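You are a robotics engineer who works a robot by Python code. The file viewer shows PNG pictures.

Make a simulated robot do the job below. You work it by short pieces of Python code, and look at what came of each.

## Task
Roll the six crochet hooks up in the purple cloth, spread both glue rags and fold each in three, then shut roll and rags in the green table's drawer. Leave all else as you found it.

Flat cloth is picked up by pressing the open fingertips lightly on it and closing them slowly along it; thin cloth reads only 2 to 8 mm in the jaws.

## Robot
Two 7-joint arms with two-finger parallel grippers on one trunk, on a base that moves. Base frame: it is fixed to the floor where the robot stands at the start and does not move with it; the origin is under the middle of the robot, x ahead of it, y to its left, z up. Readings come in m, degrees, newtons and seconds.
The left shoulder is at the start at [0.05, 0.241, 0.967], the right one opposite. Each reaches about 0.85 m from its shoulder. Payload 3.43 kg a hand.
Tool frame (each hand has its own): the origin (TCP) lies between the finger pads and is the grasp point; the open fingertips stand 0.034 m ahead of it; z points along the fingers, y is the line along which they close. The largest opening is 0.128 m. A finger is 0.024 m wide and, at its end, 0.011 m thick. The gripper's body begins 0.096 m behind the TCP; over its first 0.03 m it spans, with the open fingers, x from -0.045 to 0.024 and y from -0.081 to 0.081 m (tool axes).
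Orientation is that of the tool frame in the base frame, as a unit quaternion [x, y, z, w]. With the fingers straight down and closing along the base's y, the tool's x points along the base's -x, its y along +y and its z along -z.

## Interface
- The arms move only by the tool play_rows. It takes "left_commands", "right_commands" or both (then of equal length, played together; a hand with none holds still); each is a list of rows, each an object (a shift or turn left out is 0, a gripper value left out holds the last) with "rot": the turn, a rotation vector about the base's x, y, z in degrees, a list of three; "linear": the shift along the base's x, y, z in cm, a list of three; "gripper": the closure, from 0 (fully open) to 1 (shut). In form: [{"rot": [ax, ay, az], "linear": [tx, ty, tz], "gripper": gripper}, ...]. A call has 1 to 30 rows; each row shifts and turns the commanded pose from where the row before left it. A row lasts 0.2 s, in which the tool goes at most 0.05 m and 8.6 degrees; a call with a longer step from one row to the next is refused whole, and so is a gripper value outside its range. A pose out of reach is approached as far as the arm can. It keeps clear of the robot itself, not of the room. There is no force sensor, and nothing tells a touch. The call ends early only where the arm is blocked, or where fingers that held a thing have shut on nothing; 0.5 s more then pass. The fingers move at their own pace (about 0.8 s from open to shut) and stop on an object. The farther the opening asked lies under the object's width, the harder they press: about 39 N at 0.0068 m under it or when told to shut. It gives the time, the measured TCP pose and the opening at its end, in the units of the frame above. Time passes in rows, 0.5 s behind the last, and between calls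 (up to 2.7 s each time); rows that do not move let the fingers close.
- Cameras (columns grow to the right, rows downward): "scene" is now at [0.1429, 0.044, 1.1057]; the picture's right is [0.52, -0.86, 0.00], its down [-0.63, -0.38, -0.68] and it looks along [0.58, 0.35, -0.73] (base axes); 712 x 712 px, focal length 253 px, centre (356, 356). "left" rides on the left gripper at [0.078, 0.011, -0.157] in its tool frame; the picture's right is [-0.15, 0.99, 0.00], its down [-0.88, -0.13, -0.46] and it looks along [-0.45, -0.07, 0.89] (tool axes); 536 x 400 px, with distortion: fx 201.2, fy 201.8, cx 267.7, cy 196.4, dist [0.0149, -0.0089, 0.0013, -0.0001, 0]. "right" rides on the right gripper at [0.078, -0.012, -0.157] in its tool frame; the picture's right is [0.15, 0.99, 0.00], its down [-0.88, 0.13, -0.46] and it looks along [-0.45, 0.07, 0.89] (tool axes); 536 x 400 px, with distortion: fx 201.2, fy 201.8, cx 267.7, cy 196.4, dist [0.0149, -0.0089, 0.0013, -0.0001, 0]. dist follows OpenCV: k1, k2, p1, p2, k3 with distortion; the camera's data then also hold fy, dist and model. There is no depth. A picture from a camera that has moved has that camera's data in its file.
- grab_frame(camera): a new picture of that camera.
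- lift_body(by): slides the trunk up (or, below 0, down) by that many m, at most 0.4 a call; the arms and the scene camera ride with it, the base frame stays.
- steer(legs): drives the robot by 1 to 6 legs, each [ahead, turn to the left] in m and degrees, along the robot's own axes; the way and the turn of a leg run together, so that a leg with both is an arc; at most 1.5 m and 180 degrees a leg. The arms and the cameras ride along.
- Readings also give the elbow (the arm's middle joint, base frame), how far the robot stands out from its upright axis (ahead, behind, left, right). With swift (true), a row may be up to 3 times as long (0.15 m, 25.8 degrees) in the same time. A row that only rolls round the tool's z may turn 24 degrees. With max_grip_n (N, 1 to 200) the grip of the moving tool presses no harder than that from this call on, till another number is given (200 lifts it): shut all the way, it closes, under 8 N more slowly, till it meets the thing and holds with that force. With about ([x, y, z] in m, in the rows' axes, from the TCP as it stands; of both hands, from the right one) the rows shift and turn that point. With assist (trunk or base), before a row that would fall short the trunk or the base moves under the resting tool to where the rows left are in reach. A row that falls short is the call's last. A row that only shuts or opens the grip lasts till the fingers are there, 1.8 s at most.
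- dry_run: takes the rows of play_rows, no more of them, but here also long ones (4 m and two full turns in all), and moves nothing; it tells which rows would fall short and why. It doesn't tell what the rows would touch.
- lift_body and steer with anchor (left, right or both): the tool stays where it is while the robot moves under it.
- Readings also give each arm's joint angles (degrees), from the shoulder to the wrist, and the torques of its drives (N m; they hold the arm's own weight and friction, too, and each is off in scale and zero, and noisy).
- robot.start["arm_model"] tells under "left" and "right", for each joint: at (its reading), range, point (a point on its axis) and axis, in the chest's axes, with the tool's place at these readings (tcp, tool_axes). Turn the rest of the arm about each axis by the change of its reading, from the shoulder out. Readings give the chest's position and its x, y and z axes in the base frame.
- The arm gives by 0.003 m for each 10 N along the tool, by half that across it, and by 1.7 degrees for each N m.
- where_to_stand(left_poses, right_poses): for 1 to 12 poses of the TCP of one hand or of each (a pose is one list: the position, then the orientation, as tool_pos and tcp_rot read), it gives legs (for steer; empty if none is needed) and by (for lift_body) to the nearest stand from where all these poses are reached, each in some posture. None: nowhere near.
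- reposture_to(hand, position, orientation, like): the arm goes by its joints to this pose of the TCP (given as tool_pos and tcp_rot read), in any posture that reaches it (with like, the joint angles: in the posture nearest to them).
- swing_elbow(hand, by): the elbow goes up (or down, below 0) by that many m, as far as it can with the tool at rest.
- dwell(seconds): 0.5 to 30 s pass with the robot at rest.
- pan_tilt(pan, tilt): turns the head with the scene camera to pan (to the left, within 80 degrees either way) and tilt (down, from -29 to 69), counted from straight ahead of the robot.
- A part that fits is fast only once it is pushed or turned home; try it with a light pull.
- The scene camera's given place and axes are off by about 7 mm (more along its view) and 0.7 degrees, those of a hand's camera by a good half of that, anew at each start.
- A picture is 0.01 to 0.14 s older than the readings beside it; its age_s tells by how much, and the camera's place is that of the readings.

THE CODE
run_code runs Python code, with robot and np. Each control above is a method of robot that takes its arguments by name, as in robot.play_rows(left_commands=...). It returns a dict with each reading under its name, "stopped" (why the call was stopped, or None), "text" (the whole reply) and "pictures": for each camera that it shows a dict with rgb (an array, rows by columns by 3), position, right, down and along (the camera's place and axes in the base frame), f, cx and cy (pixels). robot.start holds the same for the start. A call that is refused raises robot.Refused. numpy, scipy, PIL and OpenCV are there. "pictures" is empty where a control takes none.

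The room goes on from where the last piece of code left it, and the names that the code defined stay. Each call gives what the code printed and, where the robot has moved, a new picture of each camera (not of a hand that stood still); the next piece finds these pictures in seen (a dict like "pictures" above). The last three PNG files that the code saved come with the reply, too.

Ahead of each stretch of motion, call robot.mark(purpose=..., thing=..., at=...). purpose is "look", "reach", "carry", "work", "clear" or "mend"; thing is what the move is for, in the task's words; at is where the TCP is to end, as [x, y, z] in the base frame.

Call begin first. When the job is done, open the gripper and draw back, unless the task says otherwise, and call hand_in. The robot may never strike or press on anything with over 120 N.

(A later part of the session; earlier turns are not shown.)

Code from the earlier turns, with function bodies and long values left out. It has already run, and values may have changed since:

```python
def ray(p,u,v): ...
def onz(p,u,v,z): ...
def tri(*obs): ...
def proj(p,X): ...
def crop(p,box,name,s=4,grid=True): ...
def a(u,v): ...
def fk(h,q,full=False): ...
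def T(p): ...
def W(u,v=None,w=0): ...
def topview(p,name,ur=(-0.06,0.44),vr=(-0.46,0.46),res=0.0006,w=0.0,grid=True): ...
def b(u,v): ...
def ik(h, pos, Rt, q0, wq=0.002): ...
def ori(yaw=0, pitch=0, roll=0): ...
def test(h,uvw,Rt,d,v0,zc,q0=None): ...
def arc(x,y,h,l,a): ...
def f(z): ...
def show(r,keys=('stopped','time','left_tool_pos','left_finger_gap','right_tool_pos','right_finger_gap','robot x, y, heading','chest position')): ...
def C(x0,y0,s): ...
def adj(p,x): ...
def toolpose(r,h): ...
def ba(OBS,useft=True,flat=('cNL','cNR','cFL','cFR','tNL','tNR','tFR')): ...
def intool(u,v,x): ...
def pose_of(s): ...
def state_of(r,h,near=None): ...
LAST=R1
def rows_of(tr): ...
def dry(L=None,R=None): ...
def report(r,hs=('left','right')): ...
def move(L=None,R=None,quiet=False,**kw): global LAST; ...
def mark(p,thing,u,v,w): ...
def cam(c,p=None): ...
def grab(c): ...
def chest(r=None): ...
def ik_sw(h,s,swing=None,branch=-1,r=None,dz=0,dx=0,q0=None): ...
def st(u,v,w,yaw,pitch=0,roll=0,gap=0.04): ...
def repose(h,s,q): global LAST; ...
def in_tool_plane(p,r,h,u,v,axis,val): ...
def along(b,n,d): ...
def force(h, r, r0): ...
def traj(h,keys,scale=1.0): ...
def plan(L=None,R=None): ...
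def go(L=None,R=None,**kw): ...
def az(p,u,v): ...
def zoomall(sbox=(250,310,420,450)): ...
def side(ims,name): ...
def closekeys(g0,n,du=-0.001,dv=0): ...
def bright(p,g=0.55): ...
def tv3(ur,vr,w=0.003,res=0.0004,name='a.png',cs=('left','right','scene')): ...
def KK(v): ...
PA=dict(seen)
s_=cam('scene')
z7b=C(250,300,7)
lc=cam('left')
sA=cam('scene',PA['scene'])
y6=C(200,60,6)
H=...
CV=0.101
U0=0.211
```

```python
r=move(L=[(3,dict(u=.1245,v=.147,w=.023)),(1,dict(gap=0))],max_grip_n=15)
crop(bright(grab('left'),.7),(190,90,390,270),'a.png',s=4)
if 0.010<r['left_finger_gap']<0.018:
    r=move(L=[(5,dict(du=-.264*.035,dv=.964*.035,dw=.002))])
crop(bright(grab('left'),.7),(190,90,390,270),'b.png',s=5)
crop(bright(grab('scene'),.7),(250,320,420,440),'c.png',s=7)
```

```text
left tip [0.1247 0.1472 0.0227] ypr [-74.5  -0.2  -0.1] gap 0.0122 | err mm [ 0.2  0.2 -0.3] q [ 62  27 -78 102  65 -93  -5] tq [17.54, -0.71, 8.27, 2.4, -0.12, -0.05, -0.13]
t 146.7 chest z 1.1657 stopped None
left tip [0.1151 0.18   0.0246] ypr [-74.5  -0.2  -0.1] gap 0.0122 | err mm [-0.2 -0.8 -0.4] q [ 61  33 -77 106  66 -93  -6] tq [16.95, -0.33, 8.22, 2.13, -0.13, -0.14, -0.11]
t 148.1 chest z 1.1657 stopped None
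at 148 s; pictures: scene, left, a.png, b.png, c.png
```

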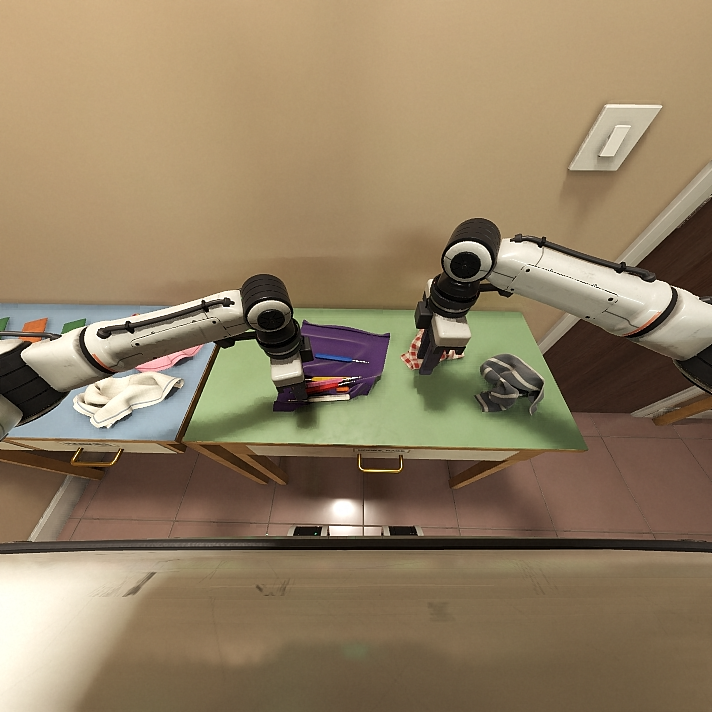

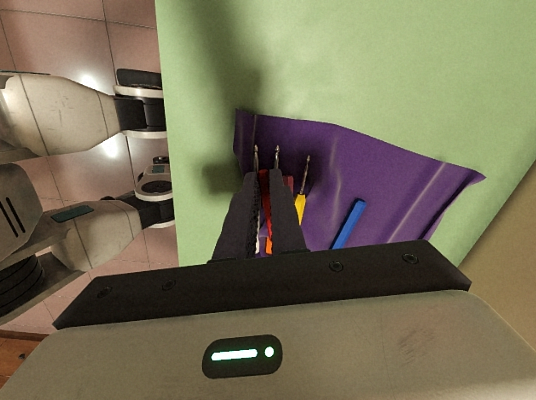

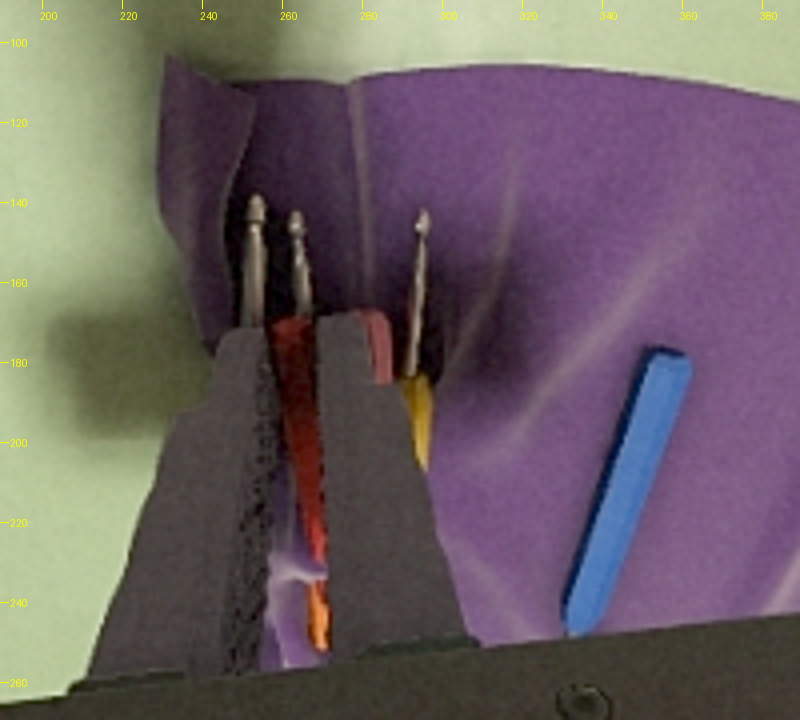

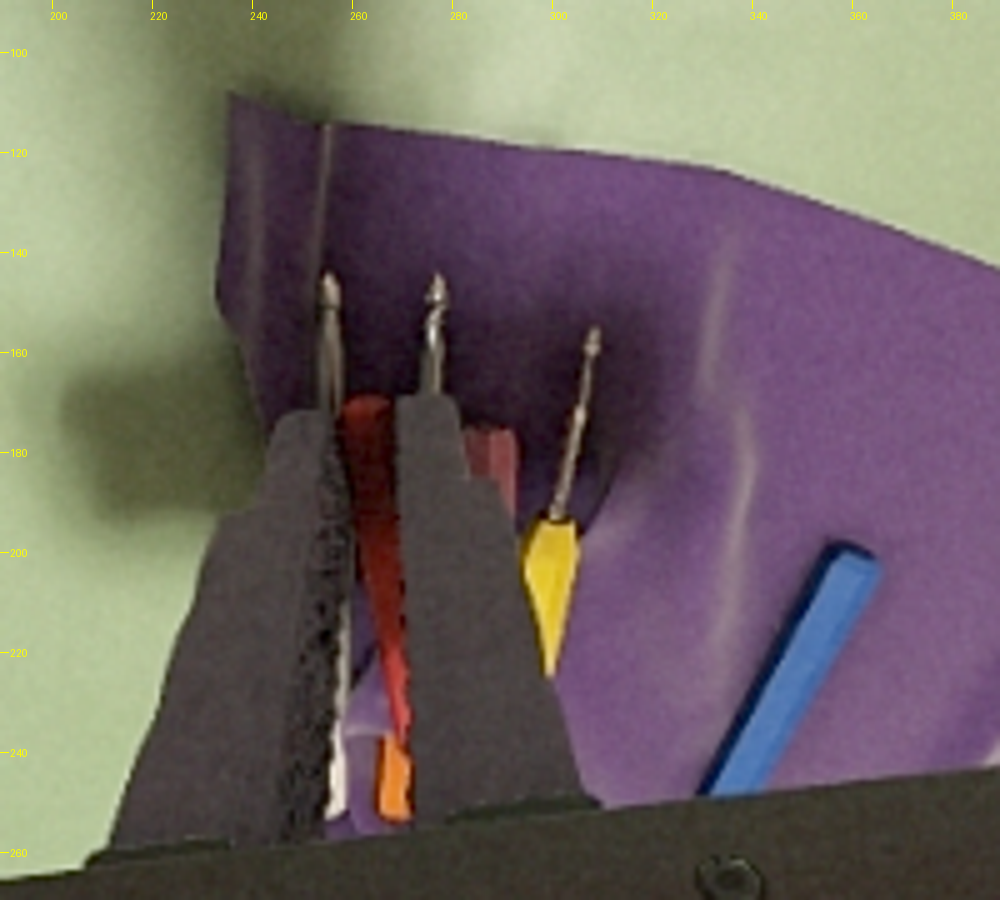

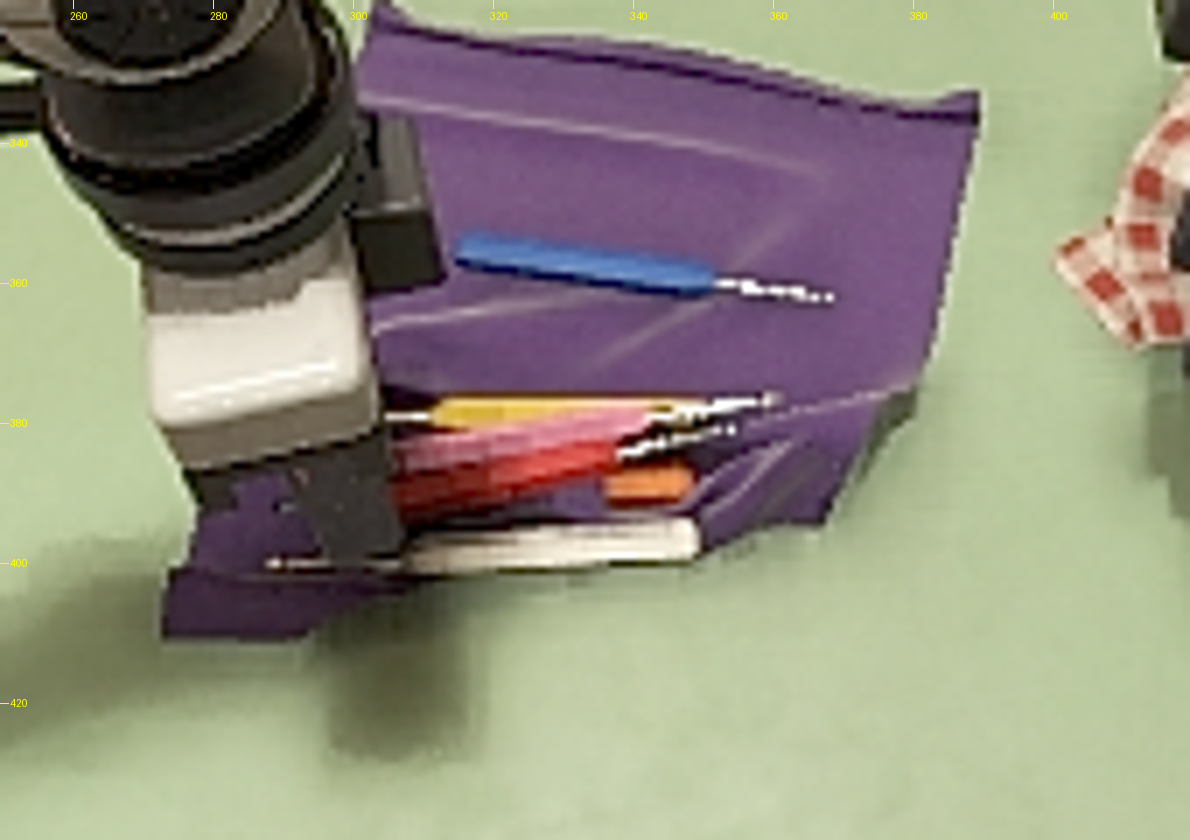

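```python
r=move(L=[(4,dict(w=.06,du=.01,dv=.004))])
crop(bright(grab('left'),.7),(200,70,500,270),'b.png',s=5)
tv3((0.05,0.38),(-0.07,0.29),cs=('left','scene'),w=.006)
```

```text
left tip [0.1258 0.1848 0.0594] ypr [-74.5  -0.2  -0.1] gap 0.0122 | err mm [ 0.5  0.  -0.6] q [ 64  34 -74 106  70 -96  -7] tq [18.11, -0.71, 8.36, 2.2, -0.17, -0.17, -0.02]
t 149.7 chest z 1.1657 stopped None
at 150 s; pictures: scene, left, b.png, a.png
```

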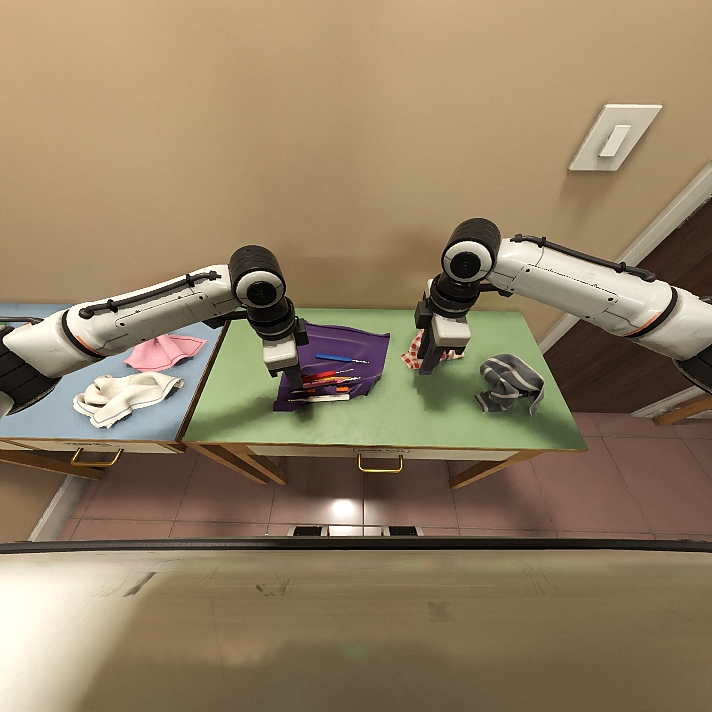

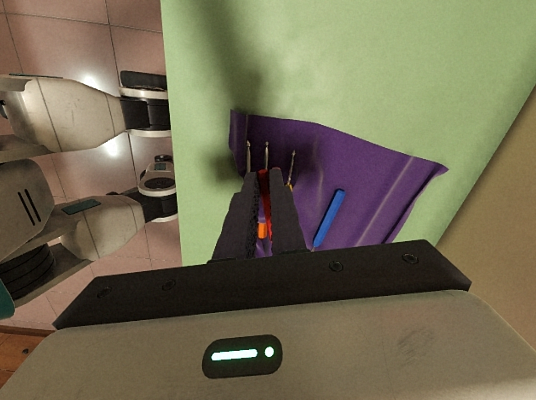

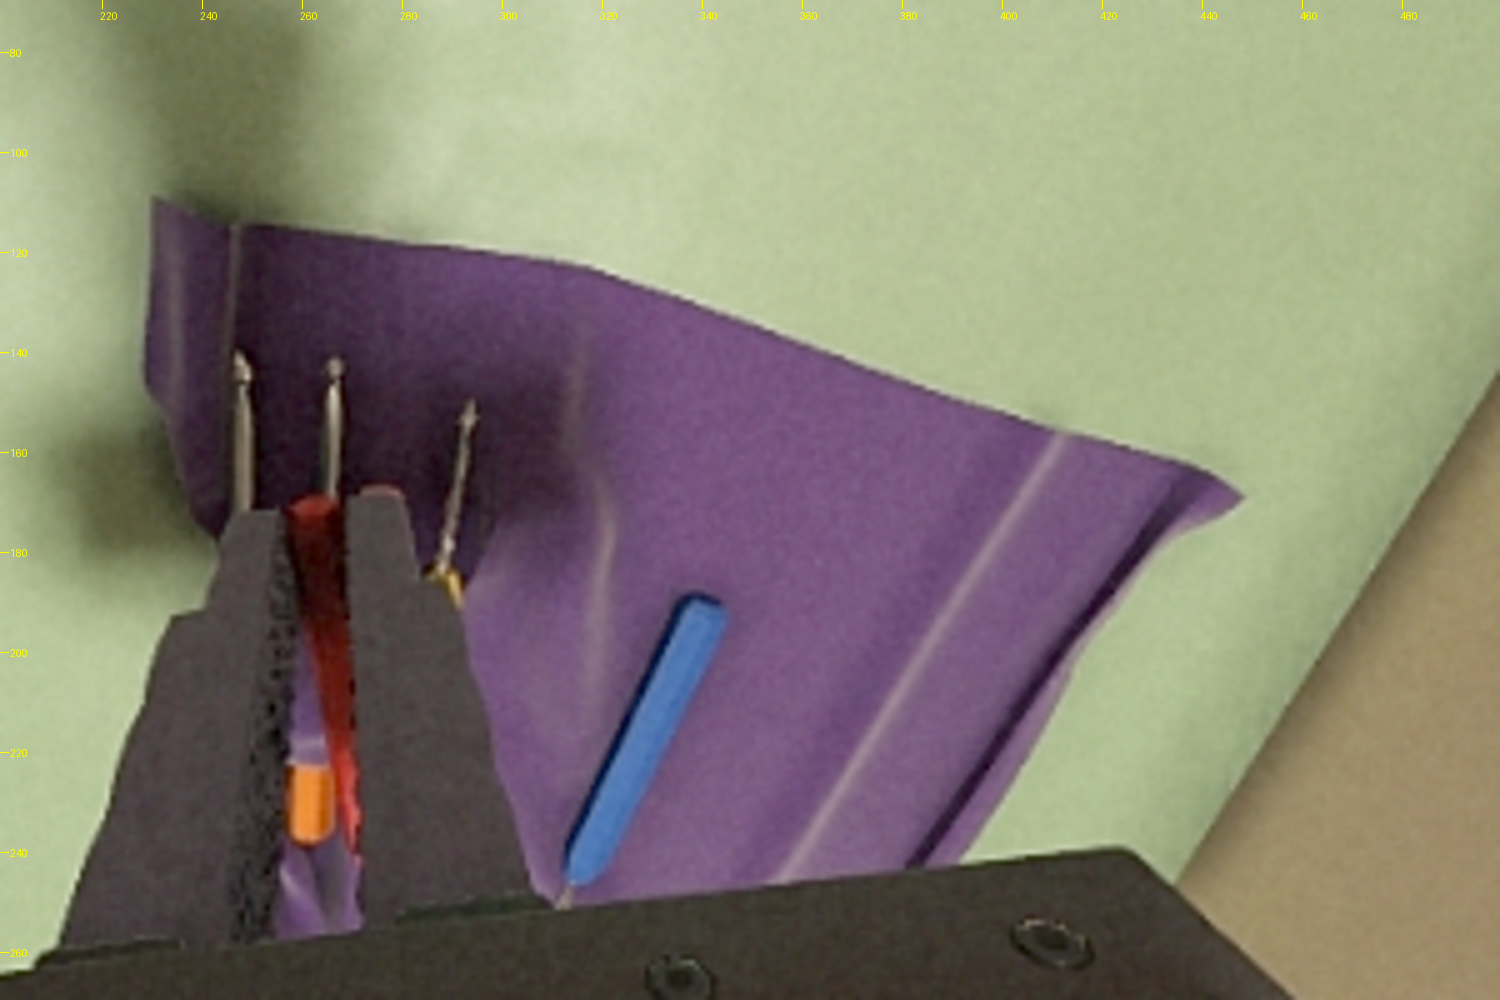

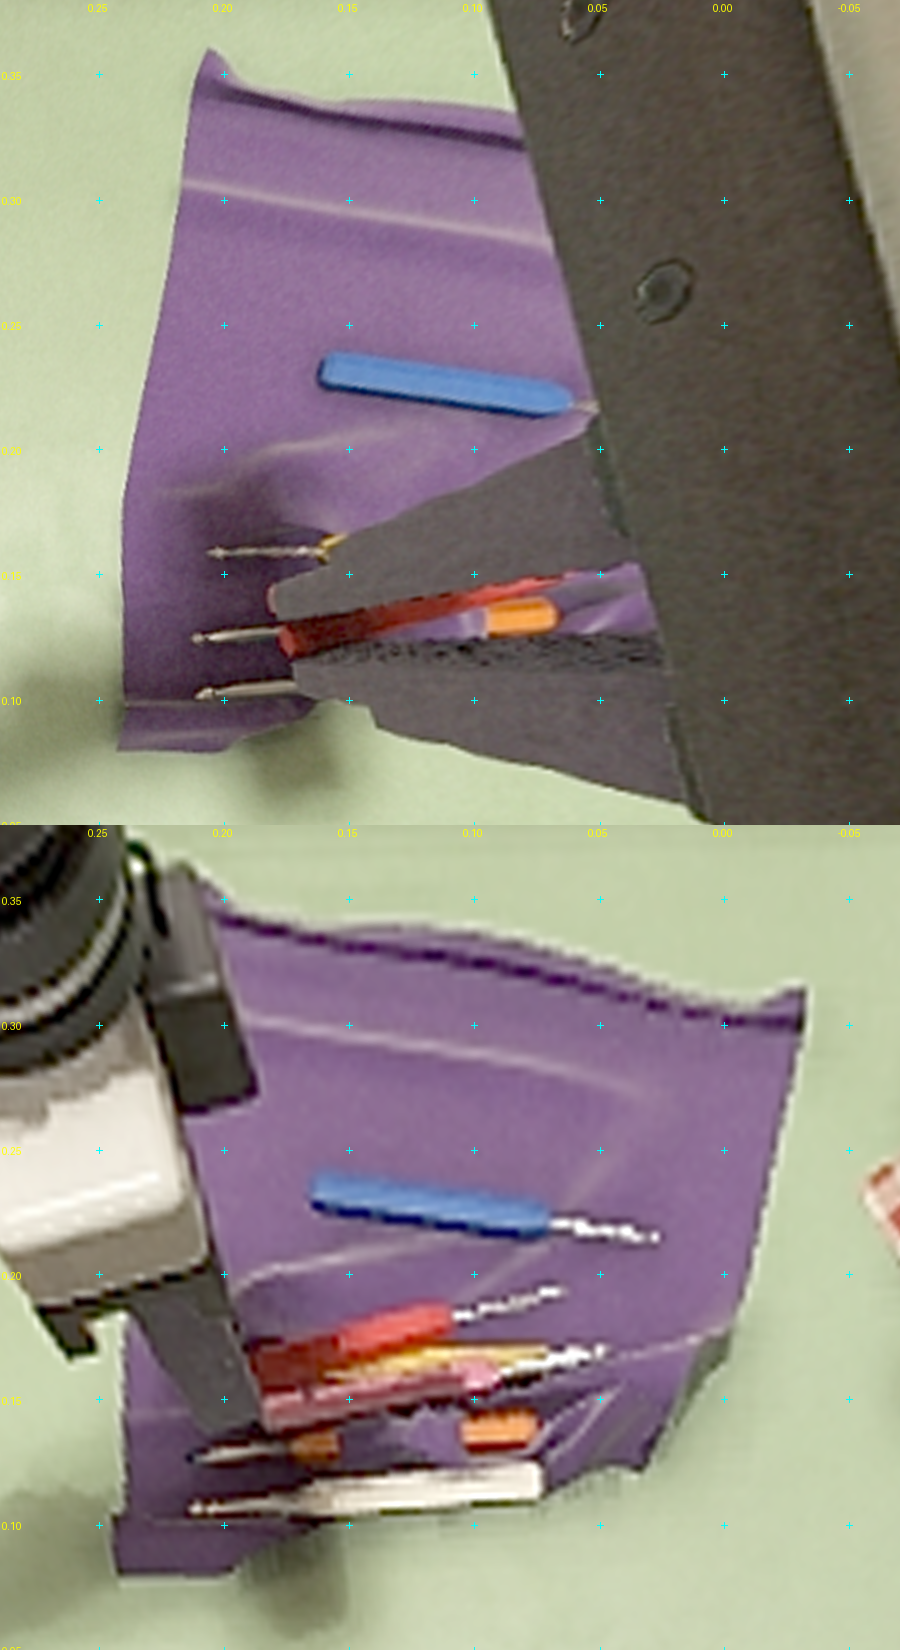

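```python
crop(bright(seen['scene'],.7),(270,340,390,420),'c.png',s=10)
```

```text
at 150 s; pictures: c.png
```

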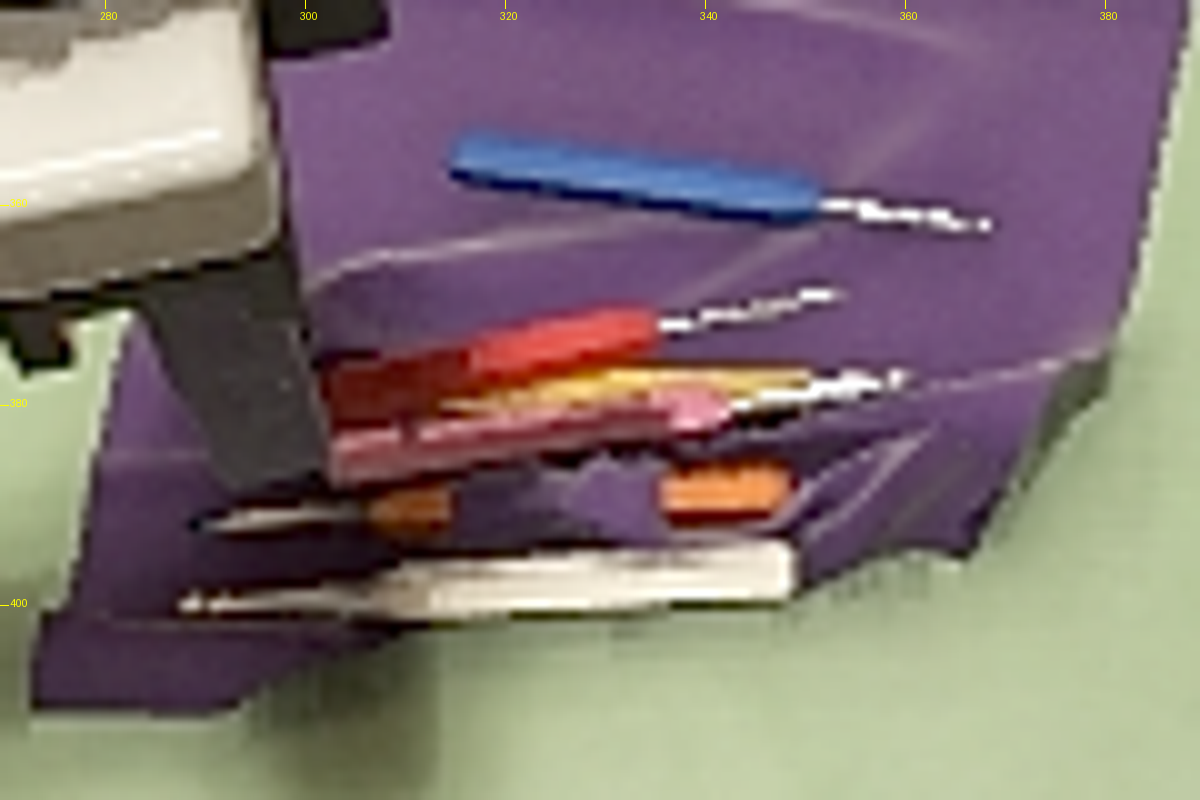

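```python
s_=cam('scene');y10=C(270,340,10)
for n,uv in dict(mid=(480,356),neck=(660,327),tip=(840,294)).items(): print(n,in_tool_plane(s_,LAST,'left',*y10(*uv),1,0.0))
print('blue',T(onz(s_,*y10(450,156),.760)).round(4),T(onz(s_,*y10(822,204),.760)).round(4),T(onz(s_,*y10(992,226),.759)).round(4))
print('pink',T(onz(s_,*y10(330,462),.768)).round(4),T(onz(s_,*y10(730,408),.778)).round(4))
print('white',T(onz(s_,*y10(795,572),.76)).round(4),T(onz(s_,*y10(370,596),.76)).round(4))
print('org',T(onz(s_,*y10(793,490),.762)).round(4),T(onz(s_,*y10(365,514),.76)).round(4))
```

```text
mid [-0.0451  0.      0.0264]
neck [-0.0847  0.      0.0304]
tip [-0.1257  0.      0.0328]
blue [0.231  0.1654 0.01  ] [0.2181 0.0696 0.01  ] [0.213  0.0265 0.009 ]
pink [0.1376 0.182  0.018 ] [0.1482 0.089  0.028 ]
white [0.1155 0.0731 0.01  ] [0.1076 0.1701 0.01  ]
org [0.1356 0.0742 0.012 ] [0.1284 0.1739 0.01  ]
at 150 s; pictures: none, as the robot has not moved
```

```python
mark('mend','red crochet hook',.2002,.1555,.0045)
r=go(L=[(5,dict(u=.197,v=.158,w=.035,yaw=-97.3,roll=-4.6)),(3,dict(u=.2002,v=.1555,w=.0045)),(1,dict(gap=.02))])
mark('mend','pink crochet hook',.1445,.12,.04)
r=go(L=[(2,dict(w=.035)),(4,dict(u=.1445,v=.12,w=.05,yaw=-83.5,roll=0,gap=.022))])
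crop(bright(grab('left'),.7),(190,60,400,270),'b.png',s=6)
crop(bright(grab('scene'),.7),(270,340,390,420),'c.png',s=10)
```

```text
left tip [0.2004 0.155  0.0038] ypr [-97.2   0.1  -4.4] gap 0.0200 | err mm [ 0.2 -0.5 -0.7] q [ 64  25 -78  83  69 -84 -42] tq [19.76, -0.47, 8.72, 2.73, -0.13, 0.12, -0.02]
t 152.0 chest z 1.1656 stopped None
left tip [0.1442 0.1198 0.0496] ypr [-83.6   0.3   0. ] gap 0.0200 | err mm [-0.3 -0.2 -0.4] q [ 66  22 -77  97  68 -95 -14] tq [18.27, -1.72, 8.59, 1.8, -0.05, -0.07, -0.1]
t 153.6 chest z 1.1656 stopped None
at 154 s; pictures: scene, left, b.png, c.png
```

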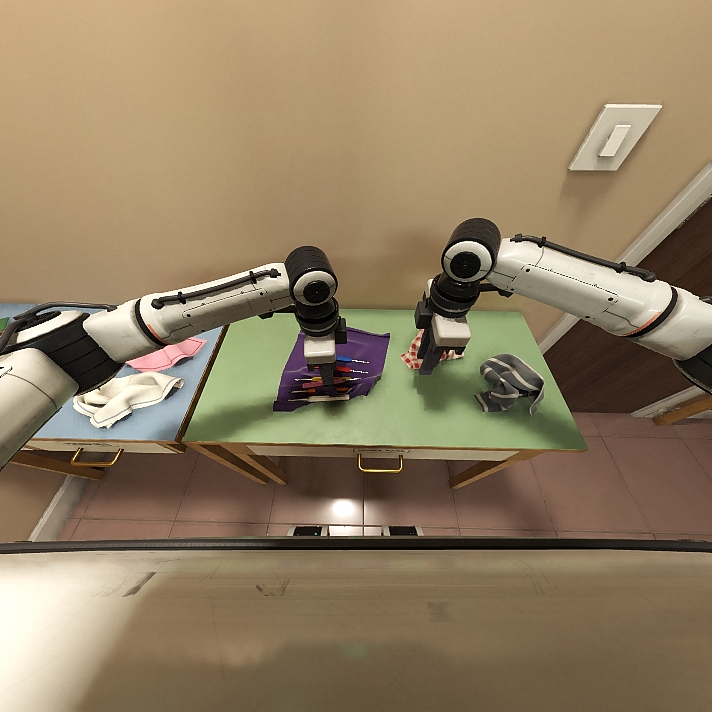

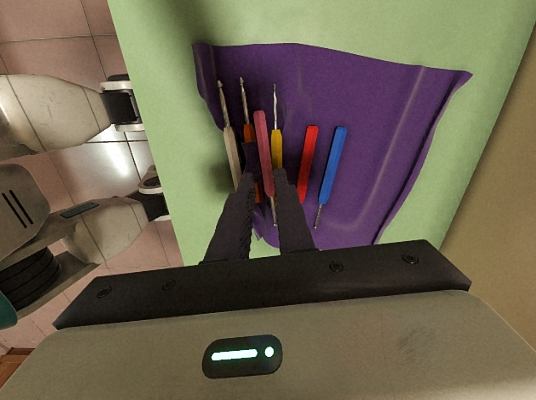

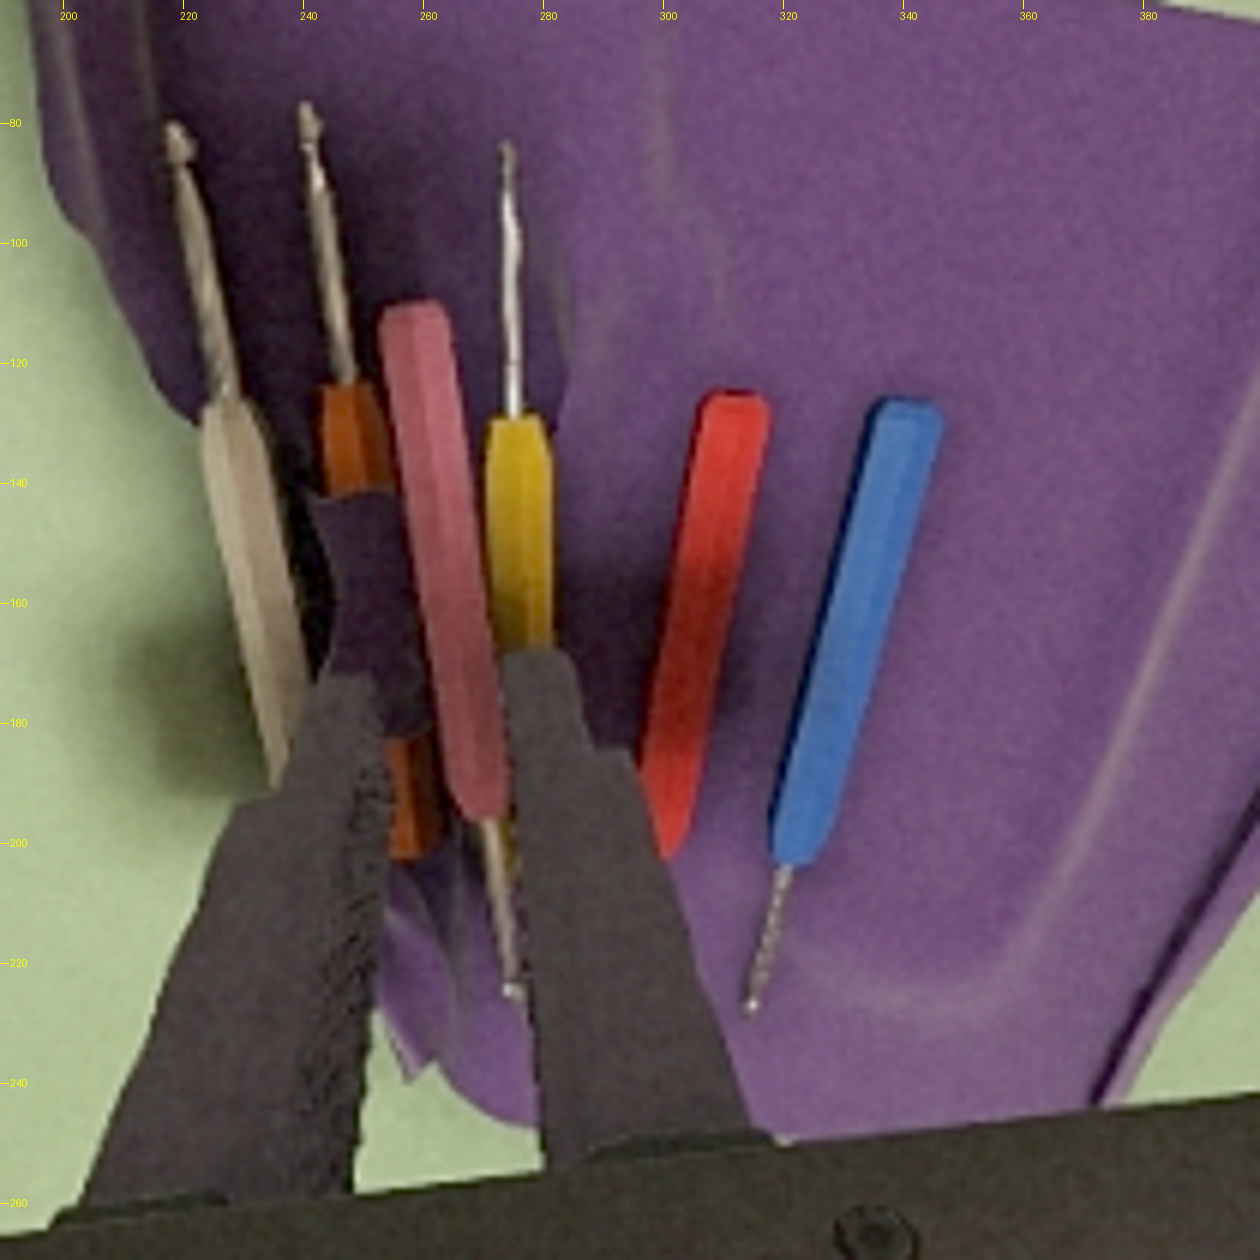

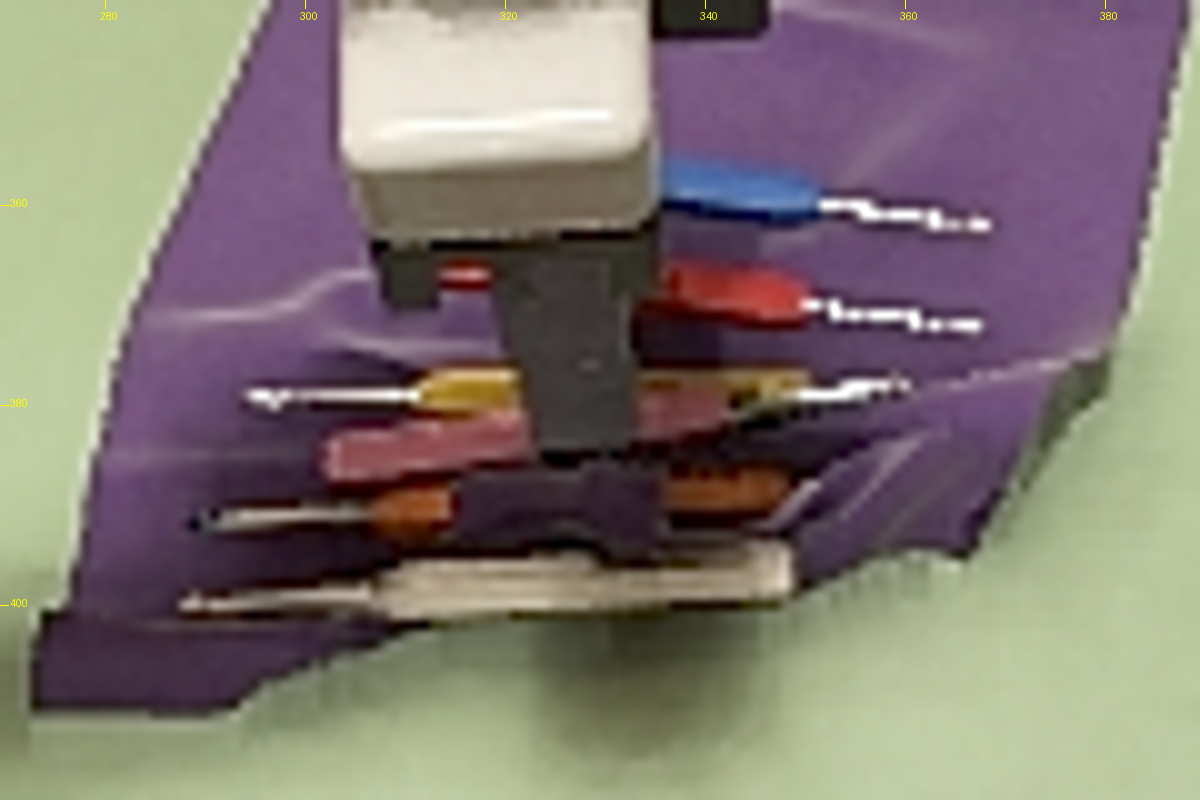

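```python
lc,s_=cam('left'),cam('scene');x6=C(190,60,6)
def t2(s,l): x,e=tri((s_,*y10(*s)),(lc,*x6(*l)));return T(x).round(4)
print('pink',t2((325,461),(412,302)),t2((730,408),(485,820)),t2((908,381),(517,1003)))
print('yel',t2((418,394),(515,415)),t2((245,395),(506,143)))
print('org',t2((372,514),(346,385)),t2((792,488),(415,857)),t2((200,521),(306,102)))
print('wht',t2((372,596),(226,399)),t2((178,604),(173,122)))
print('red neck',t2((806,303),(668,856)),'blue neck',t2((820,204),(790,866)))
for n,uv in dict(rb=(737,393),rn=(666,856),bb=(908,399),bn=(790,866)).items(): print(n,T(onz(lc,*x6(*uv),.761)).round(4))
```

```text
pink [0.1404 0.1842 0.0133] [0.15   0.0889 0.0252] [0.1554 0.0475 0.03  ]
yel [0.1582 0.1646 0.0142] [0.1577 0.2068 0.0127]
org [0.1275 0.1712 0.0122] [0.1351 0.0744 0.0137] [0.1252 0.2132 0.0103]
wht [0.1062 0.1691 0.0128] [0.1031 0.2123 0.0135]
red neck [0.189  0.072  0.0111] blue neck [0.2155 0.0696 0.0145]
rb [0.1988 0.1666 0.011 ]
rn [0.1896 0.071  0.011 ]
bb [0.2302 0.1643 0.011 ]
bn [0.217  0.0673 0.011 ]
at 154 s; pictures: none, as the robot has not moved
```

```python
r=move(L=[(4,dict(u=.1484,v=.105,w=.0185,yaw=-84.2,roll=-7.5,gap=.023)),(1,dict(gap=0))],max_grip_n=10)
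assert 0.010<r['left_finger_gap']<0.0165
mark('mend','pink crochet hook',.2054,.087,.016)
r=go(L=[(2,dict(w=.042)),(4,dict(u=.204,v=.088,w=.04,yaw=-96.6,roll=0)),(3,dict(u=.2054,v=.087,w=.0165))])
crop(bright(grab('left'),.7),(190,40,400,270),'b.png',s=5)
```

```text
left tip [0.1486 0.1049 0.0175] ypr [-84.    0.   -7.5] gap 0.0122 | err mm [ 0.2 -0.1 -1. ] q [ 61  24 -76  95  67 -86 -18] tq [18.23, -0.97, 8.35, 2.99, -0.06, 0.11, -0.08]
t 156.3 chest z 1.1656 stopped None
left tip [0.2054 0.0873 0.0154] ypr [-96.4   0.2  -0. ] gap 0.0120 | err mm [-0.   0.3 -1.1] q [ 67  11 -80  74  67 -88 -36] tq [20.53, -1.51, 8.2, 2.75, -0.16, 0.03, -0.01]
t 158.6 chest z 1.1662 stopped None
at 159 s; pictures: scene, left, b.png
```

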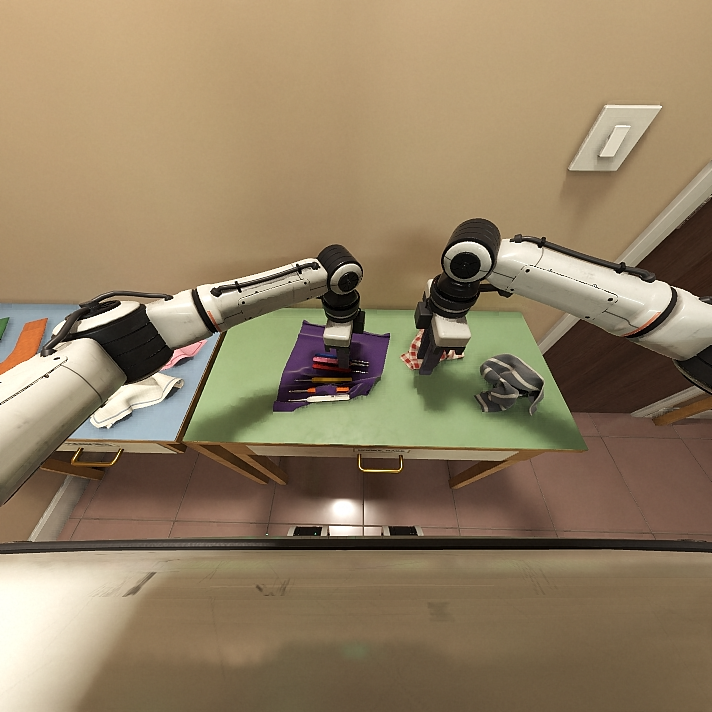

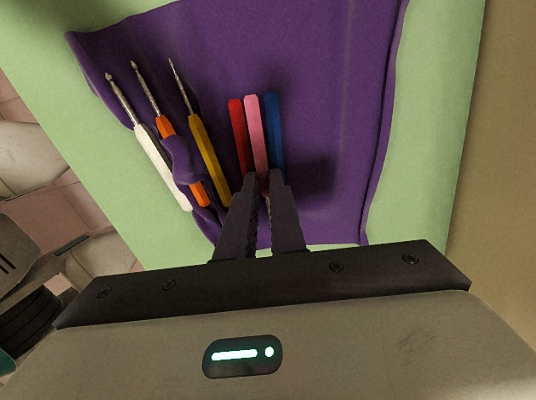

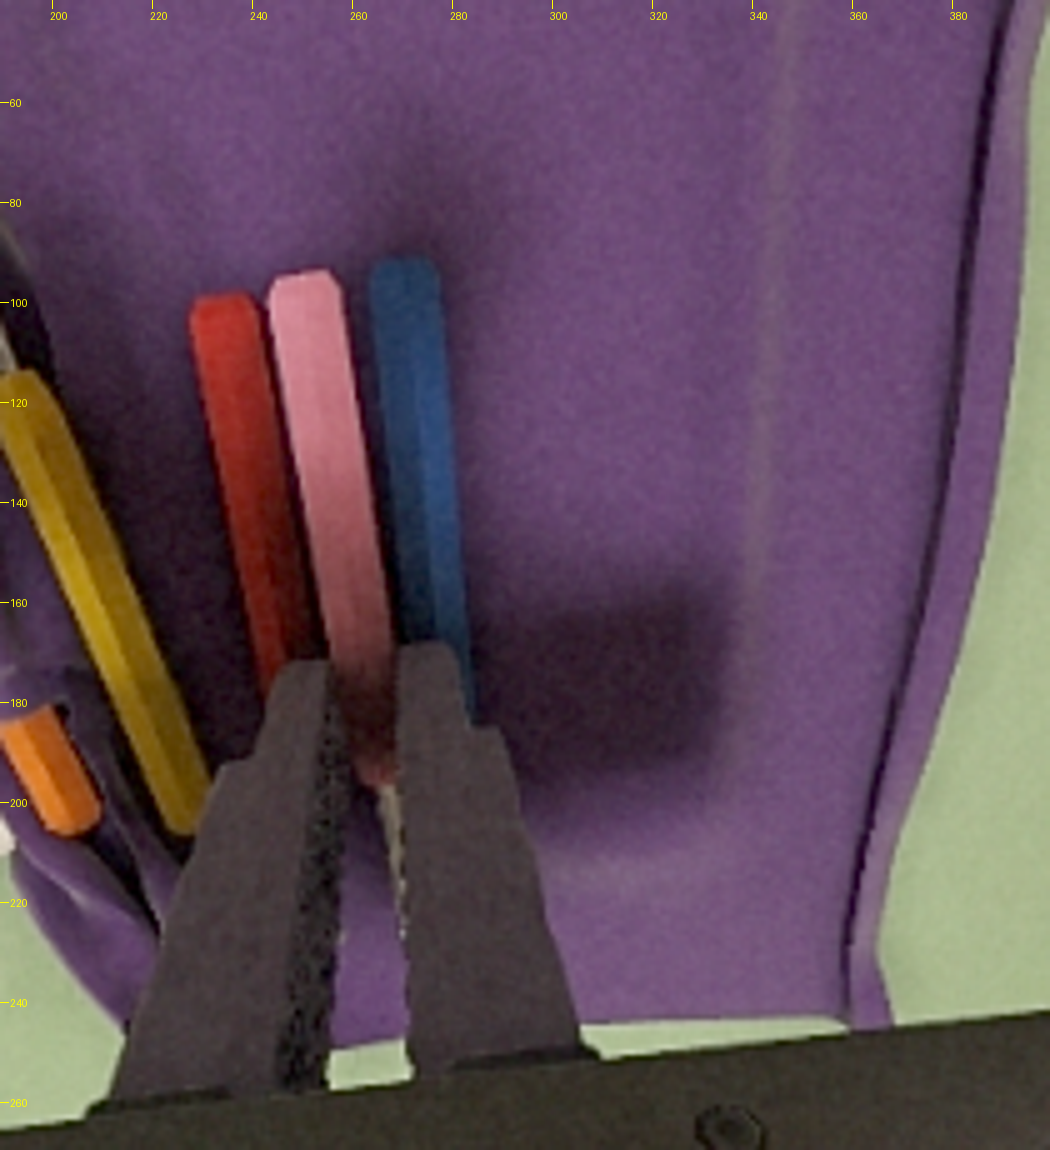

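```python
crop(bright(seen['left'],.7),(50,20,280,260),'a.png',s=5)
LA=cam('left')
r=move(L=[(1,dict(gap=.02))])
r=go(L=[(2,dict(w=.036)),(4,dict(u=.158,v=.146,w=.036,yaw=-90))])
crop(bright(grab('left'),.7),(190,90,400,270),'b.png',s=6)
```

```text
left tip [0.2054 0.0873 0.0153] ypr [-96.4   0.2  -0. ] gap 0.0200 | err mm [-0.   0.3 -1.2] q [ 67  11 -80  74  67 -88 -36] tq [21.13, -2.21, 7.98, 2.28, -0.11, -0.08, -0.05]
t 159.3 chest z 1.1662 stopped None
left tip [0.1583 0.1465 0.0353] ypr [-89.8  -0.   -0.2] gap 0.0200 | err mm [ 0.3  0.5 -0.7] q [ 66  25 -79  94  68 -92 -24] tq [19.25, -1.36, 8.78, 2.1, -0.04, -0.19, -0.1]
t 161.2 chest z 1.1672 stopped None
at 161 s; pictures: scene, left, a.png, b.png
```

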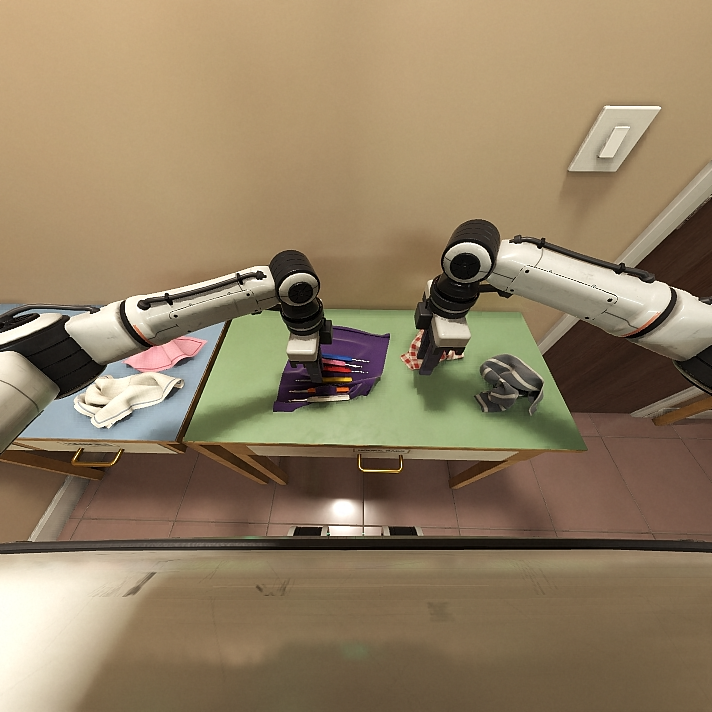

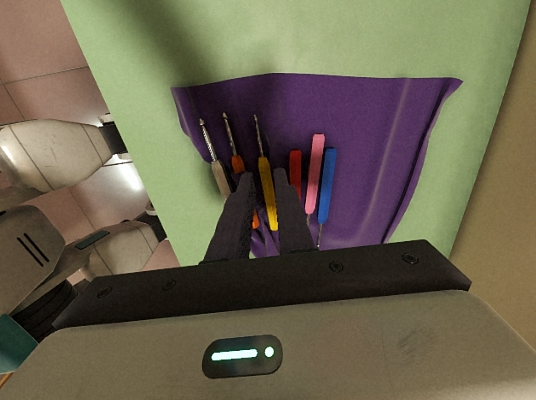

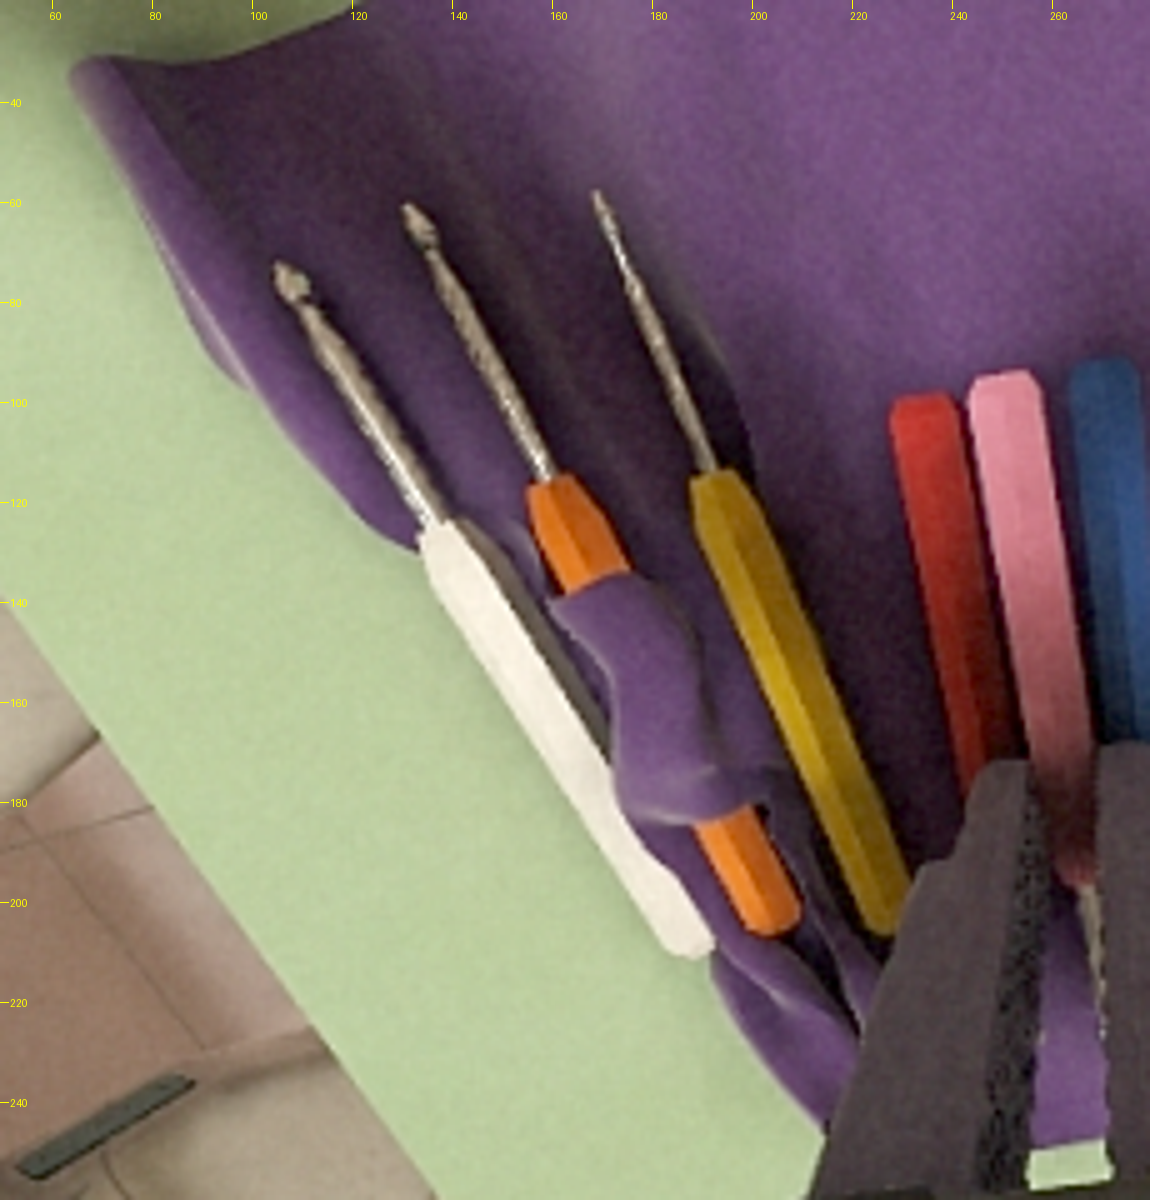

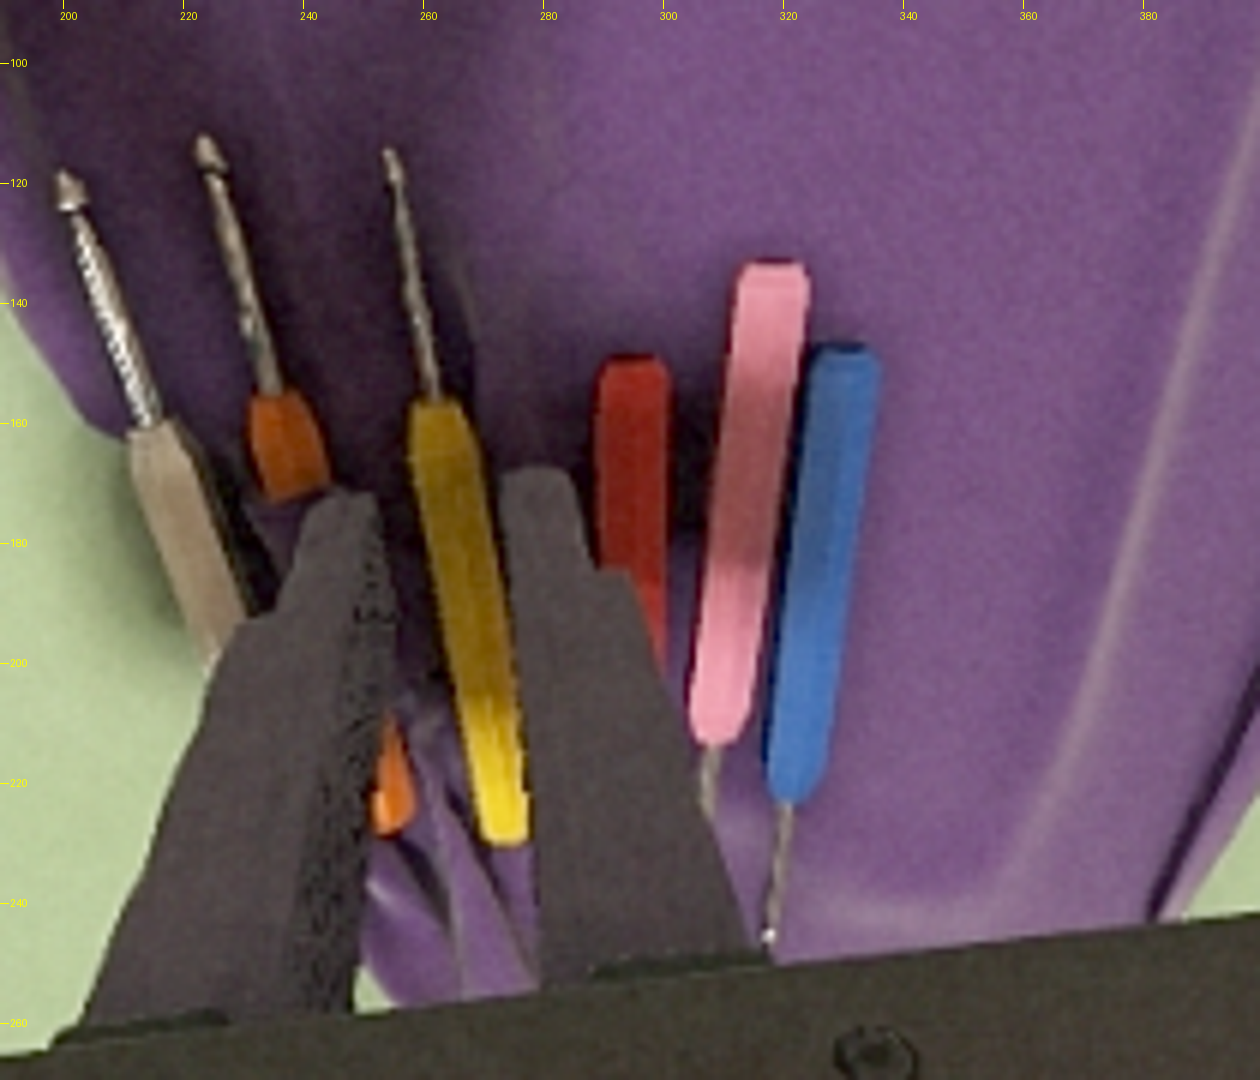

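```python
lc=cam('left');x6b=C(190,90,6);x5=C(50,20,5)
for n,uv in dict(rb=(633,355),pb=(773,261),pn=(714,745),bb=(845,344),bn=(790,802),yn=(436,398),yb=(505,843)).items(): print(n,T(onz(lc,*x6b(*uv),.761)).round(4))
for n,(l0_,l1_) in dict(yn=((714,472),(436,398)),yb=((885,936),(505,843)),on=((549,477),(273,392)),ob=((775,935),(392,833)),wn=((440,522),(150,422))).items(): print(n,T(tri((LA,*x5(*l0_)),(lc,*x6b(*l1_)))[0]).round(4))
print('wb',T(onz(LA,*x5(693,955),.76)).round(4))
r=move(L=[(4,dict(u=.1590,v=.148,w=.0065,yaw=-89.3)),(1,dict(gap=0))],max_grip_n=10)
assert 0.010<r['left_finger_gap']<0.0165
r=go(L=[(2,dict(w=.036)),(4,dict(u=.2195,v=.131,w=.034,yaw=-97))])
crop(bright(grab('left'),.7),(190,60,400,270),'b.png',s=5)
```

```text
rb [0.1948 0.1681 0.011 ]
pb [0.2202 0.1808 0.011 ]
pn [0.205  0.0833 0.011 ]
bb [0.2326 0.1645 0.011 ]
bn [0.2206 0.0663 0.011 ]
yn [0.1585 0.1655 0.011 ]
yb [0.1581 0.0648 0.011 ]
yn [0.1582 0.1646 0.0087]
yb [0.1582 0.0697 0.0182]
on [0.1295 0.171  0.0108]
ob [0.1349 0.0754 0.0172]
wn [0.1062 0.169  0.0105]
wb [0.1114 0.0719 0.01  ]
left tip [0.159  0.1475 0.0056] ypr [-89.3  -0.2  -0.3] gap 0.0135 | err mm [ 0.  -0.5 -0.9] q [ 63  25 -80  92  66 -89 -25] tq [18.71, -0.89, 8.49, 2.4, -0.14, -0.07, -0.07]
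t 163.1 chest z 1.1672 stopped None
left tip [0.2201 0.1306 0.0335] ypr [-97.1   0.1   0.1] gap 0.0135 | err mm [ 0.6 -0.4 -0.5] q [ 69  16 -78  76  69 -90 -41] tq [20.51, -0.93, 7.85, 2.33, -0.24, 0.07, -0.02]
t 165.0 chest z 1.1672 stopped None
at 165 s; pictures: scene, left, b.png
```

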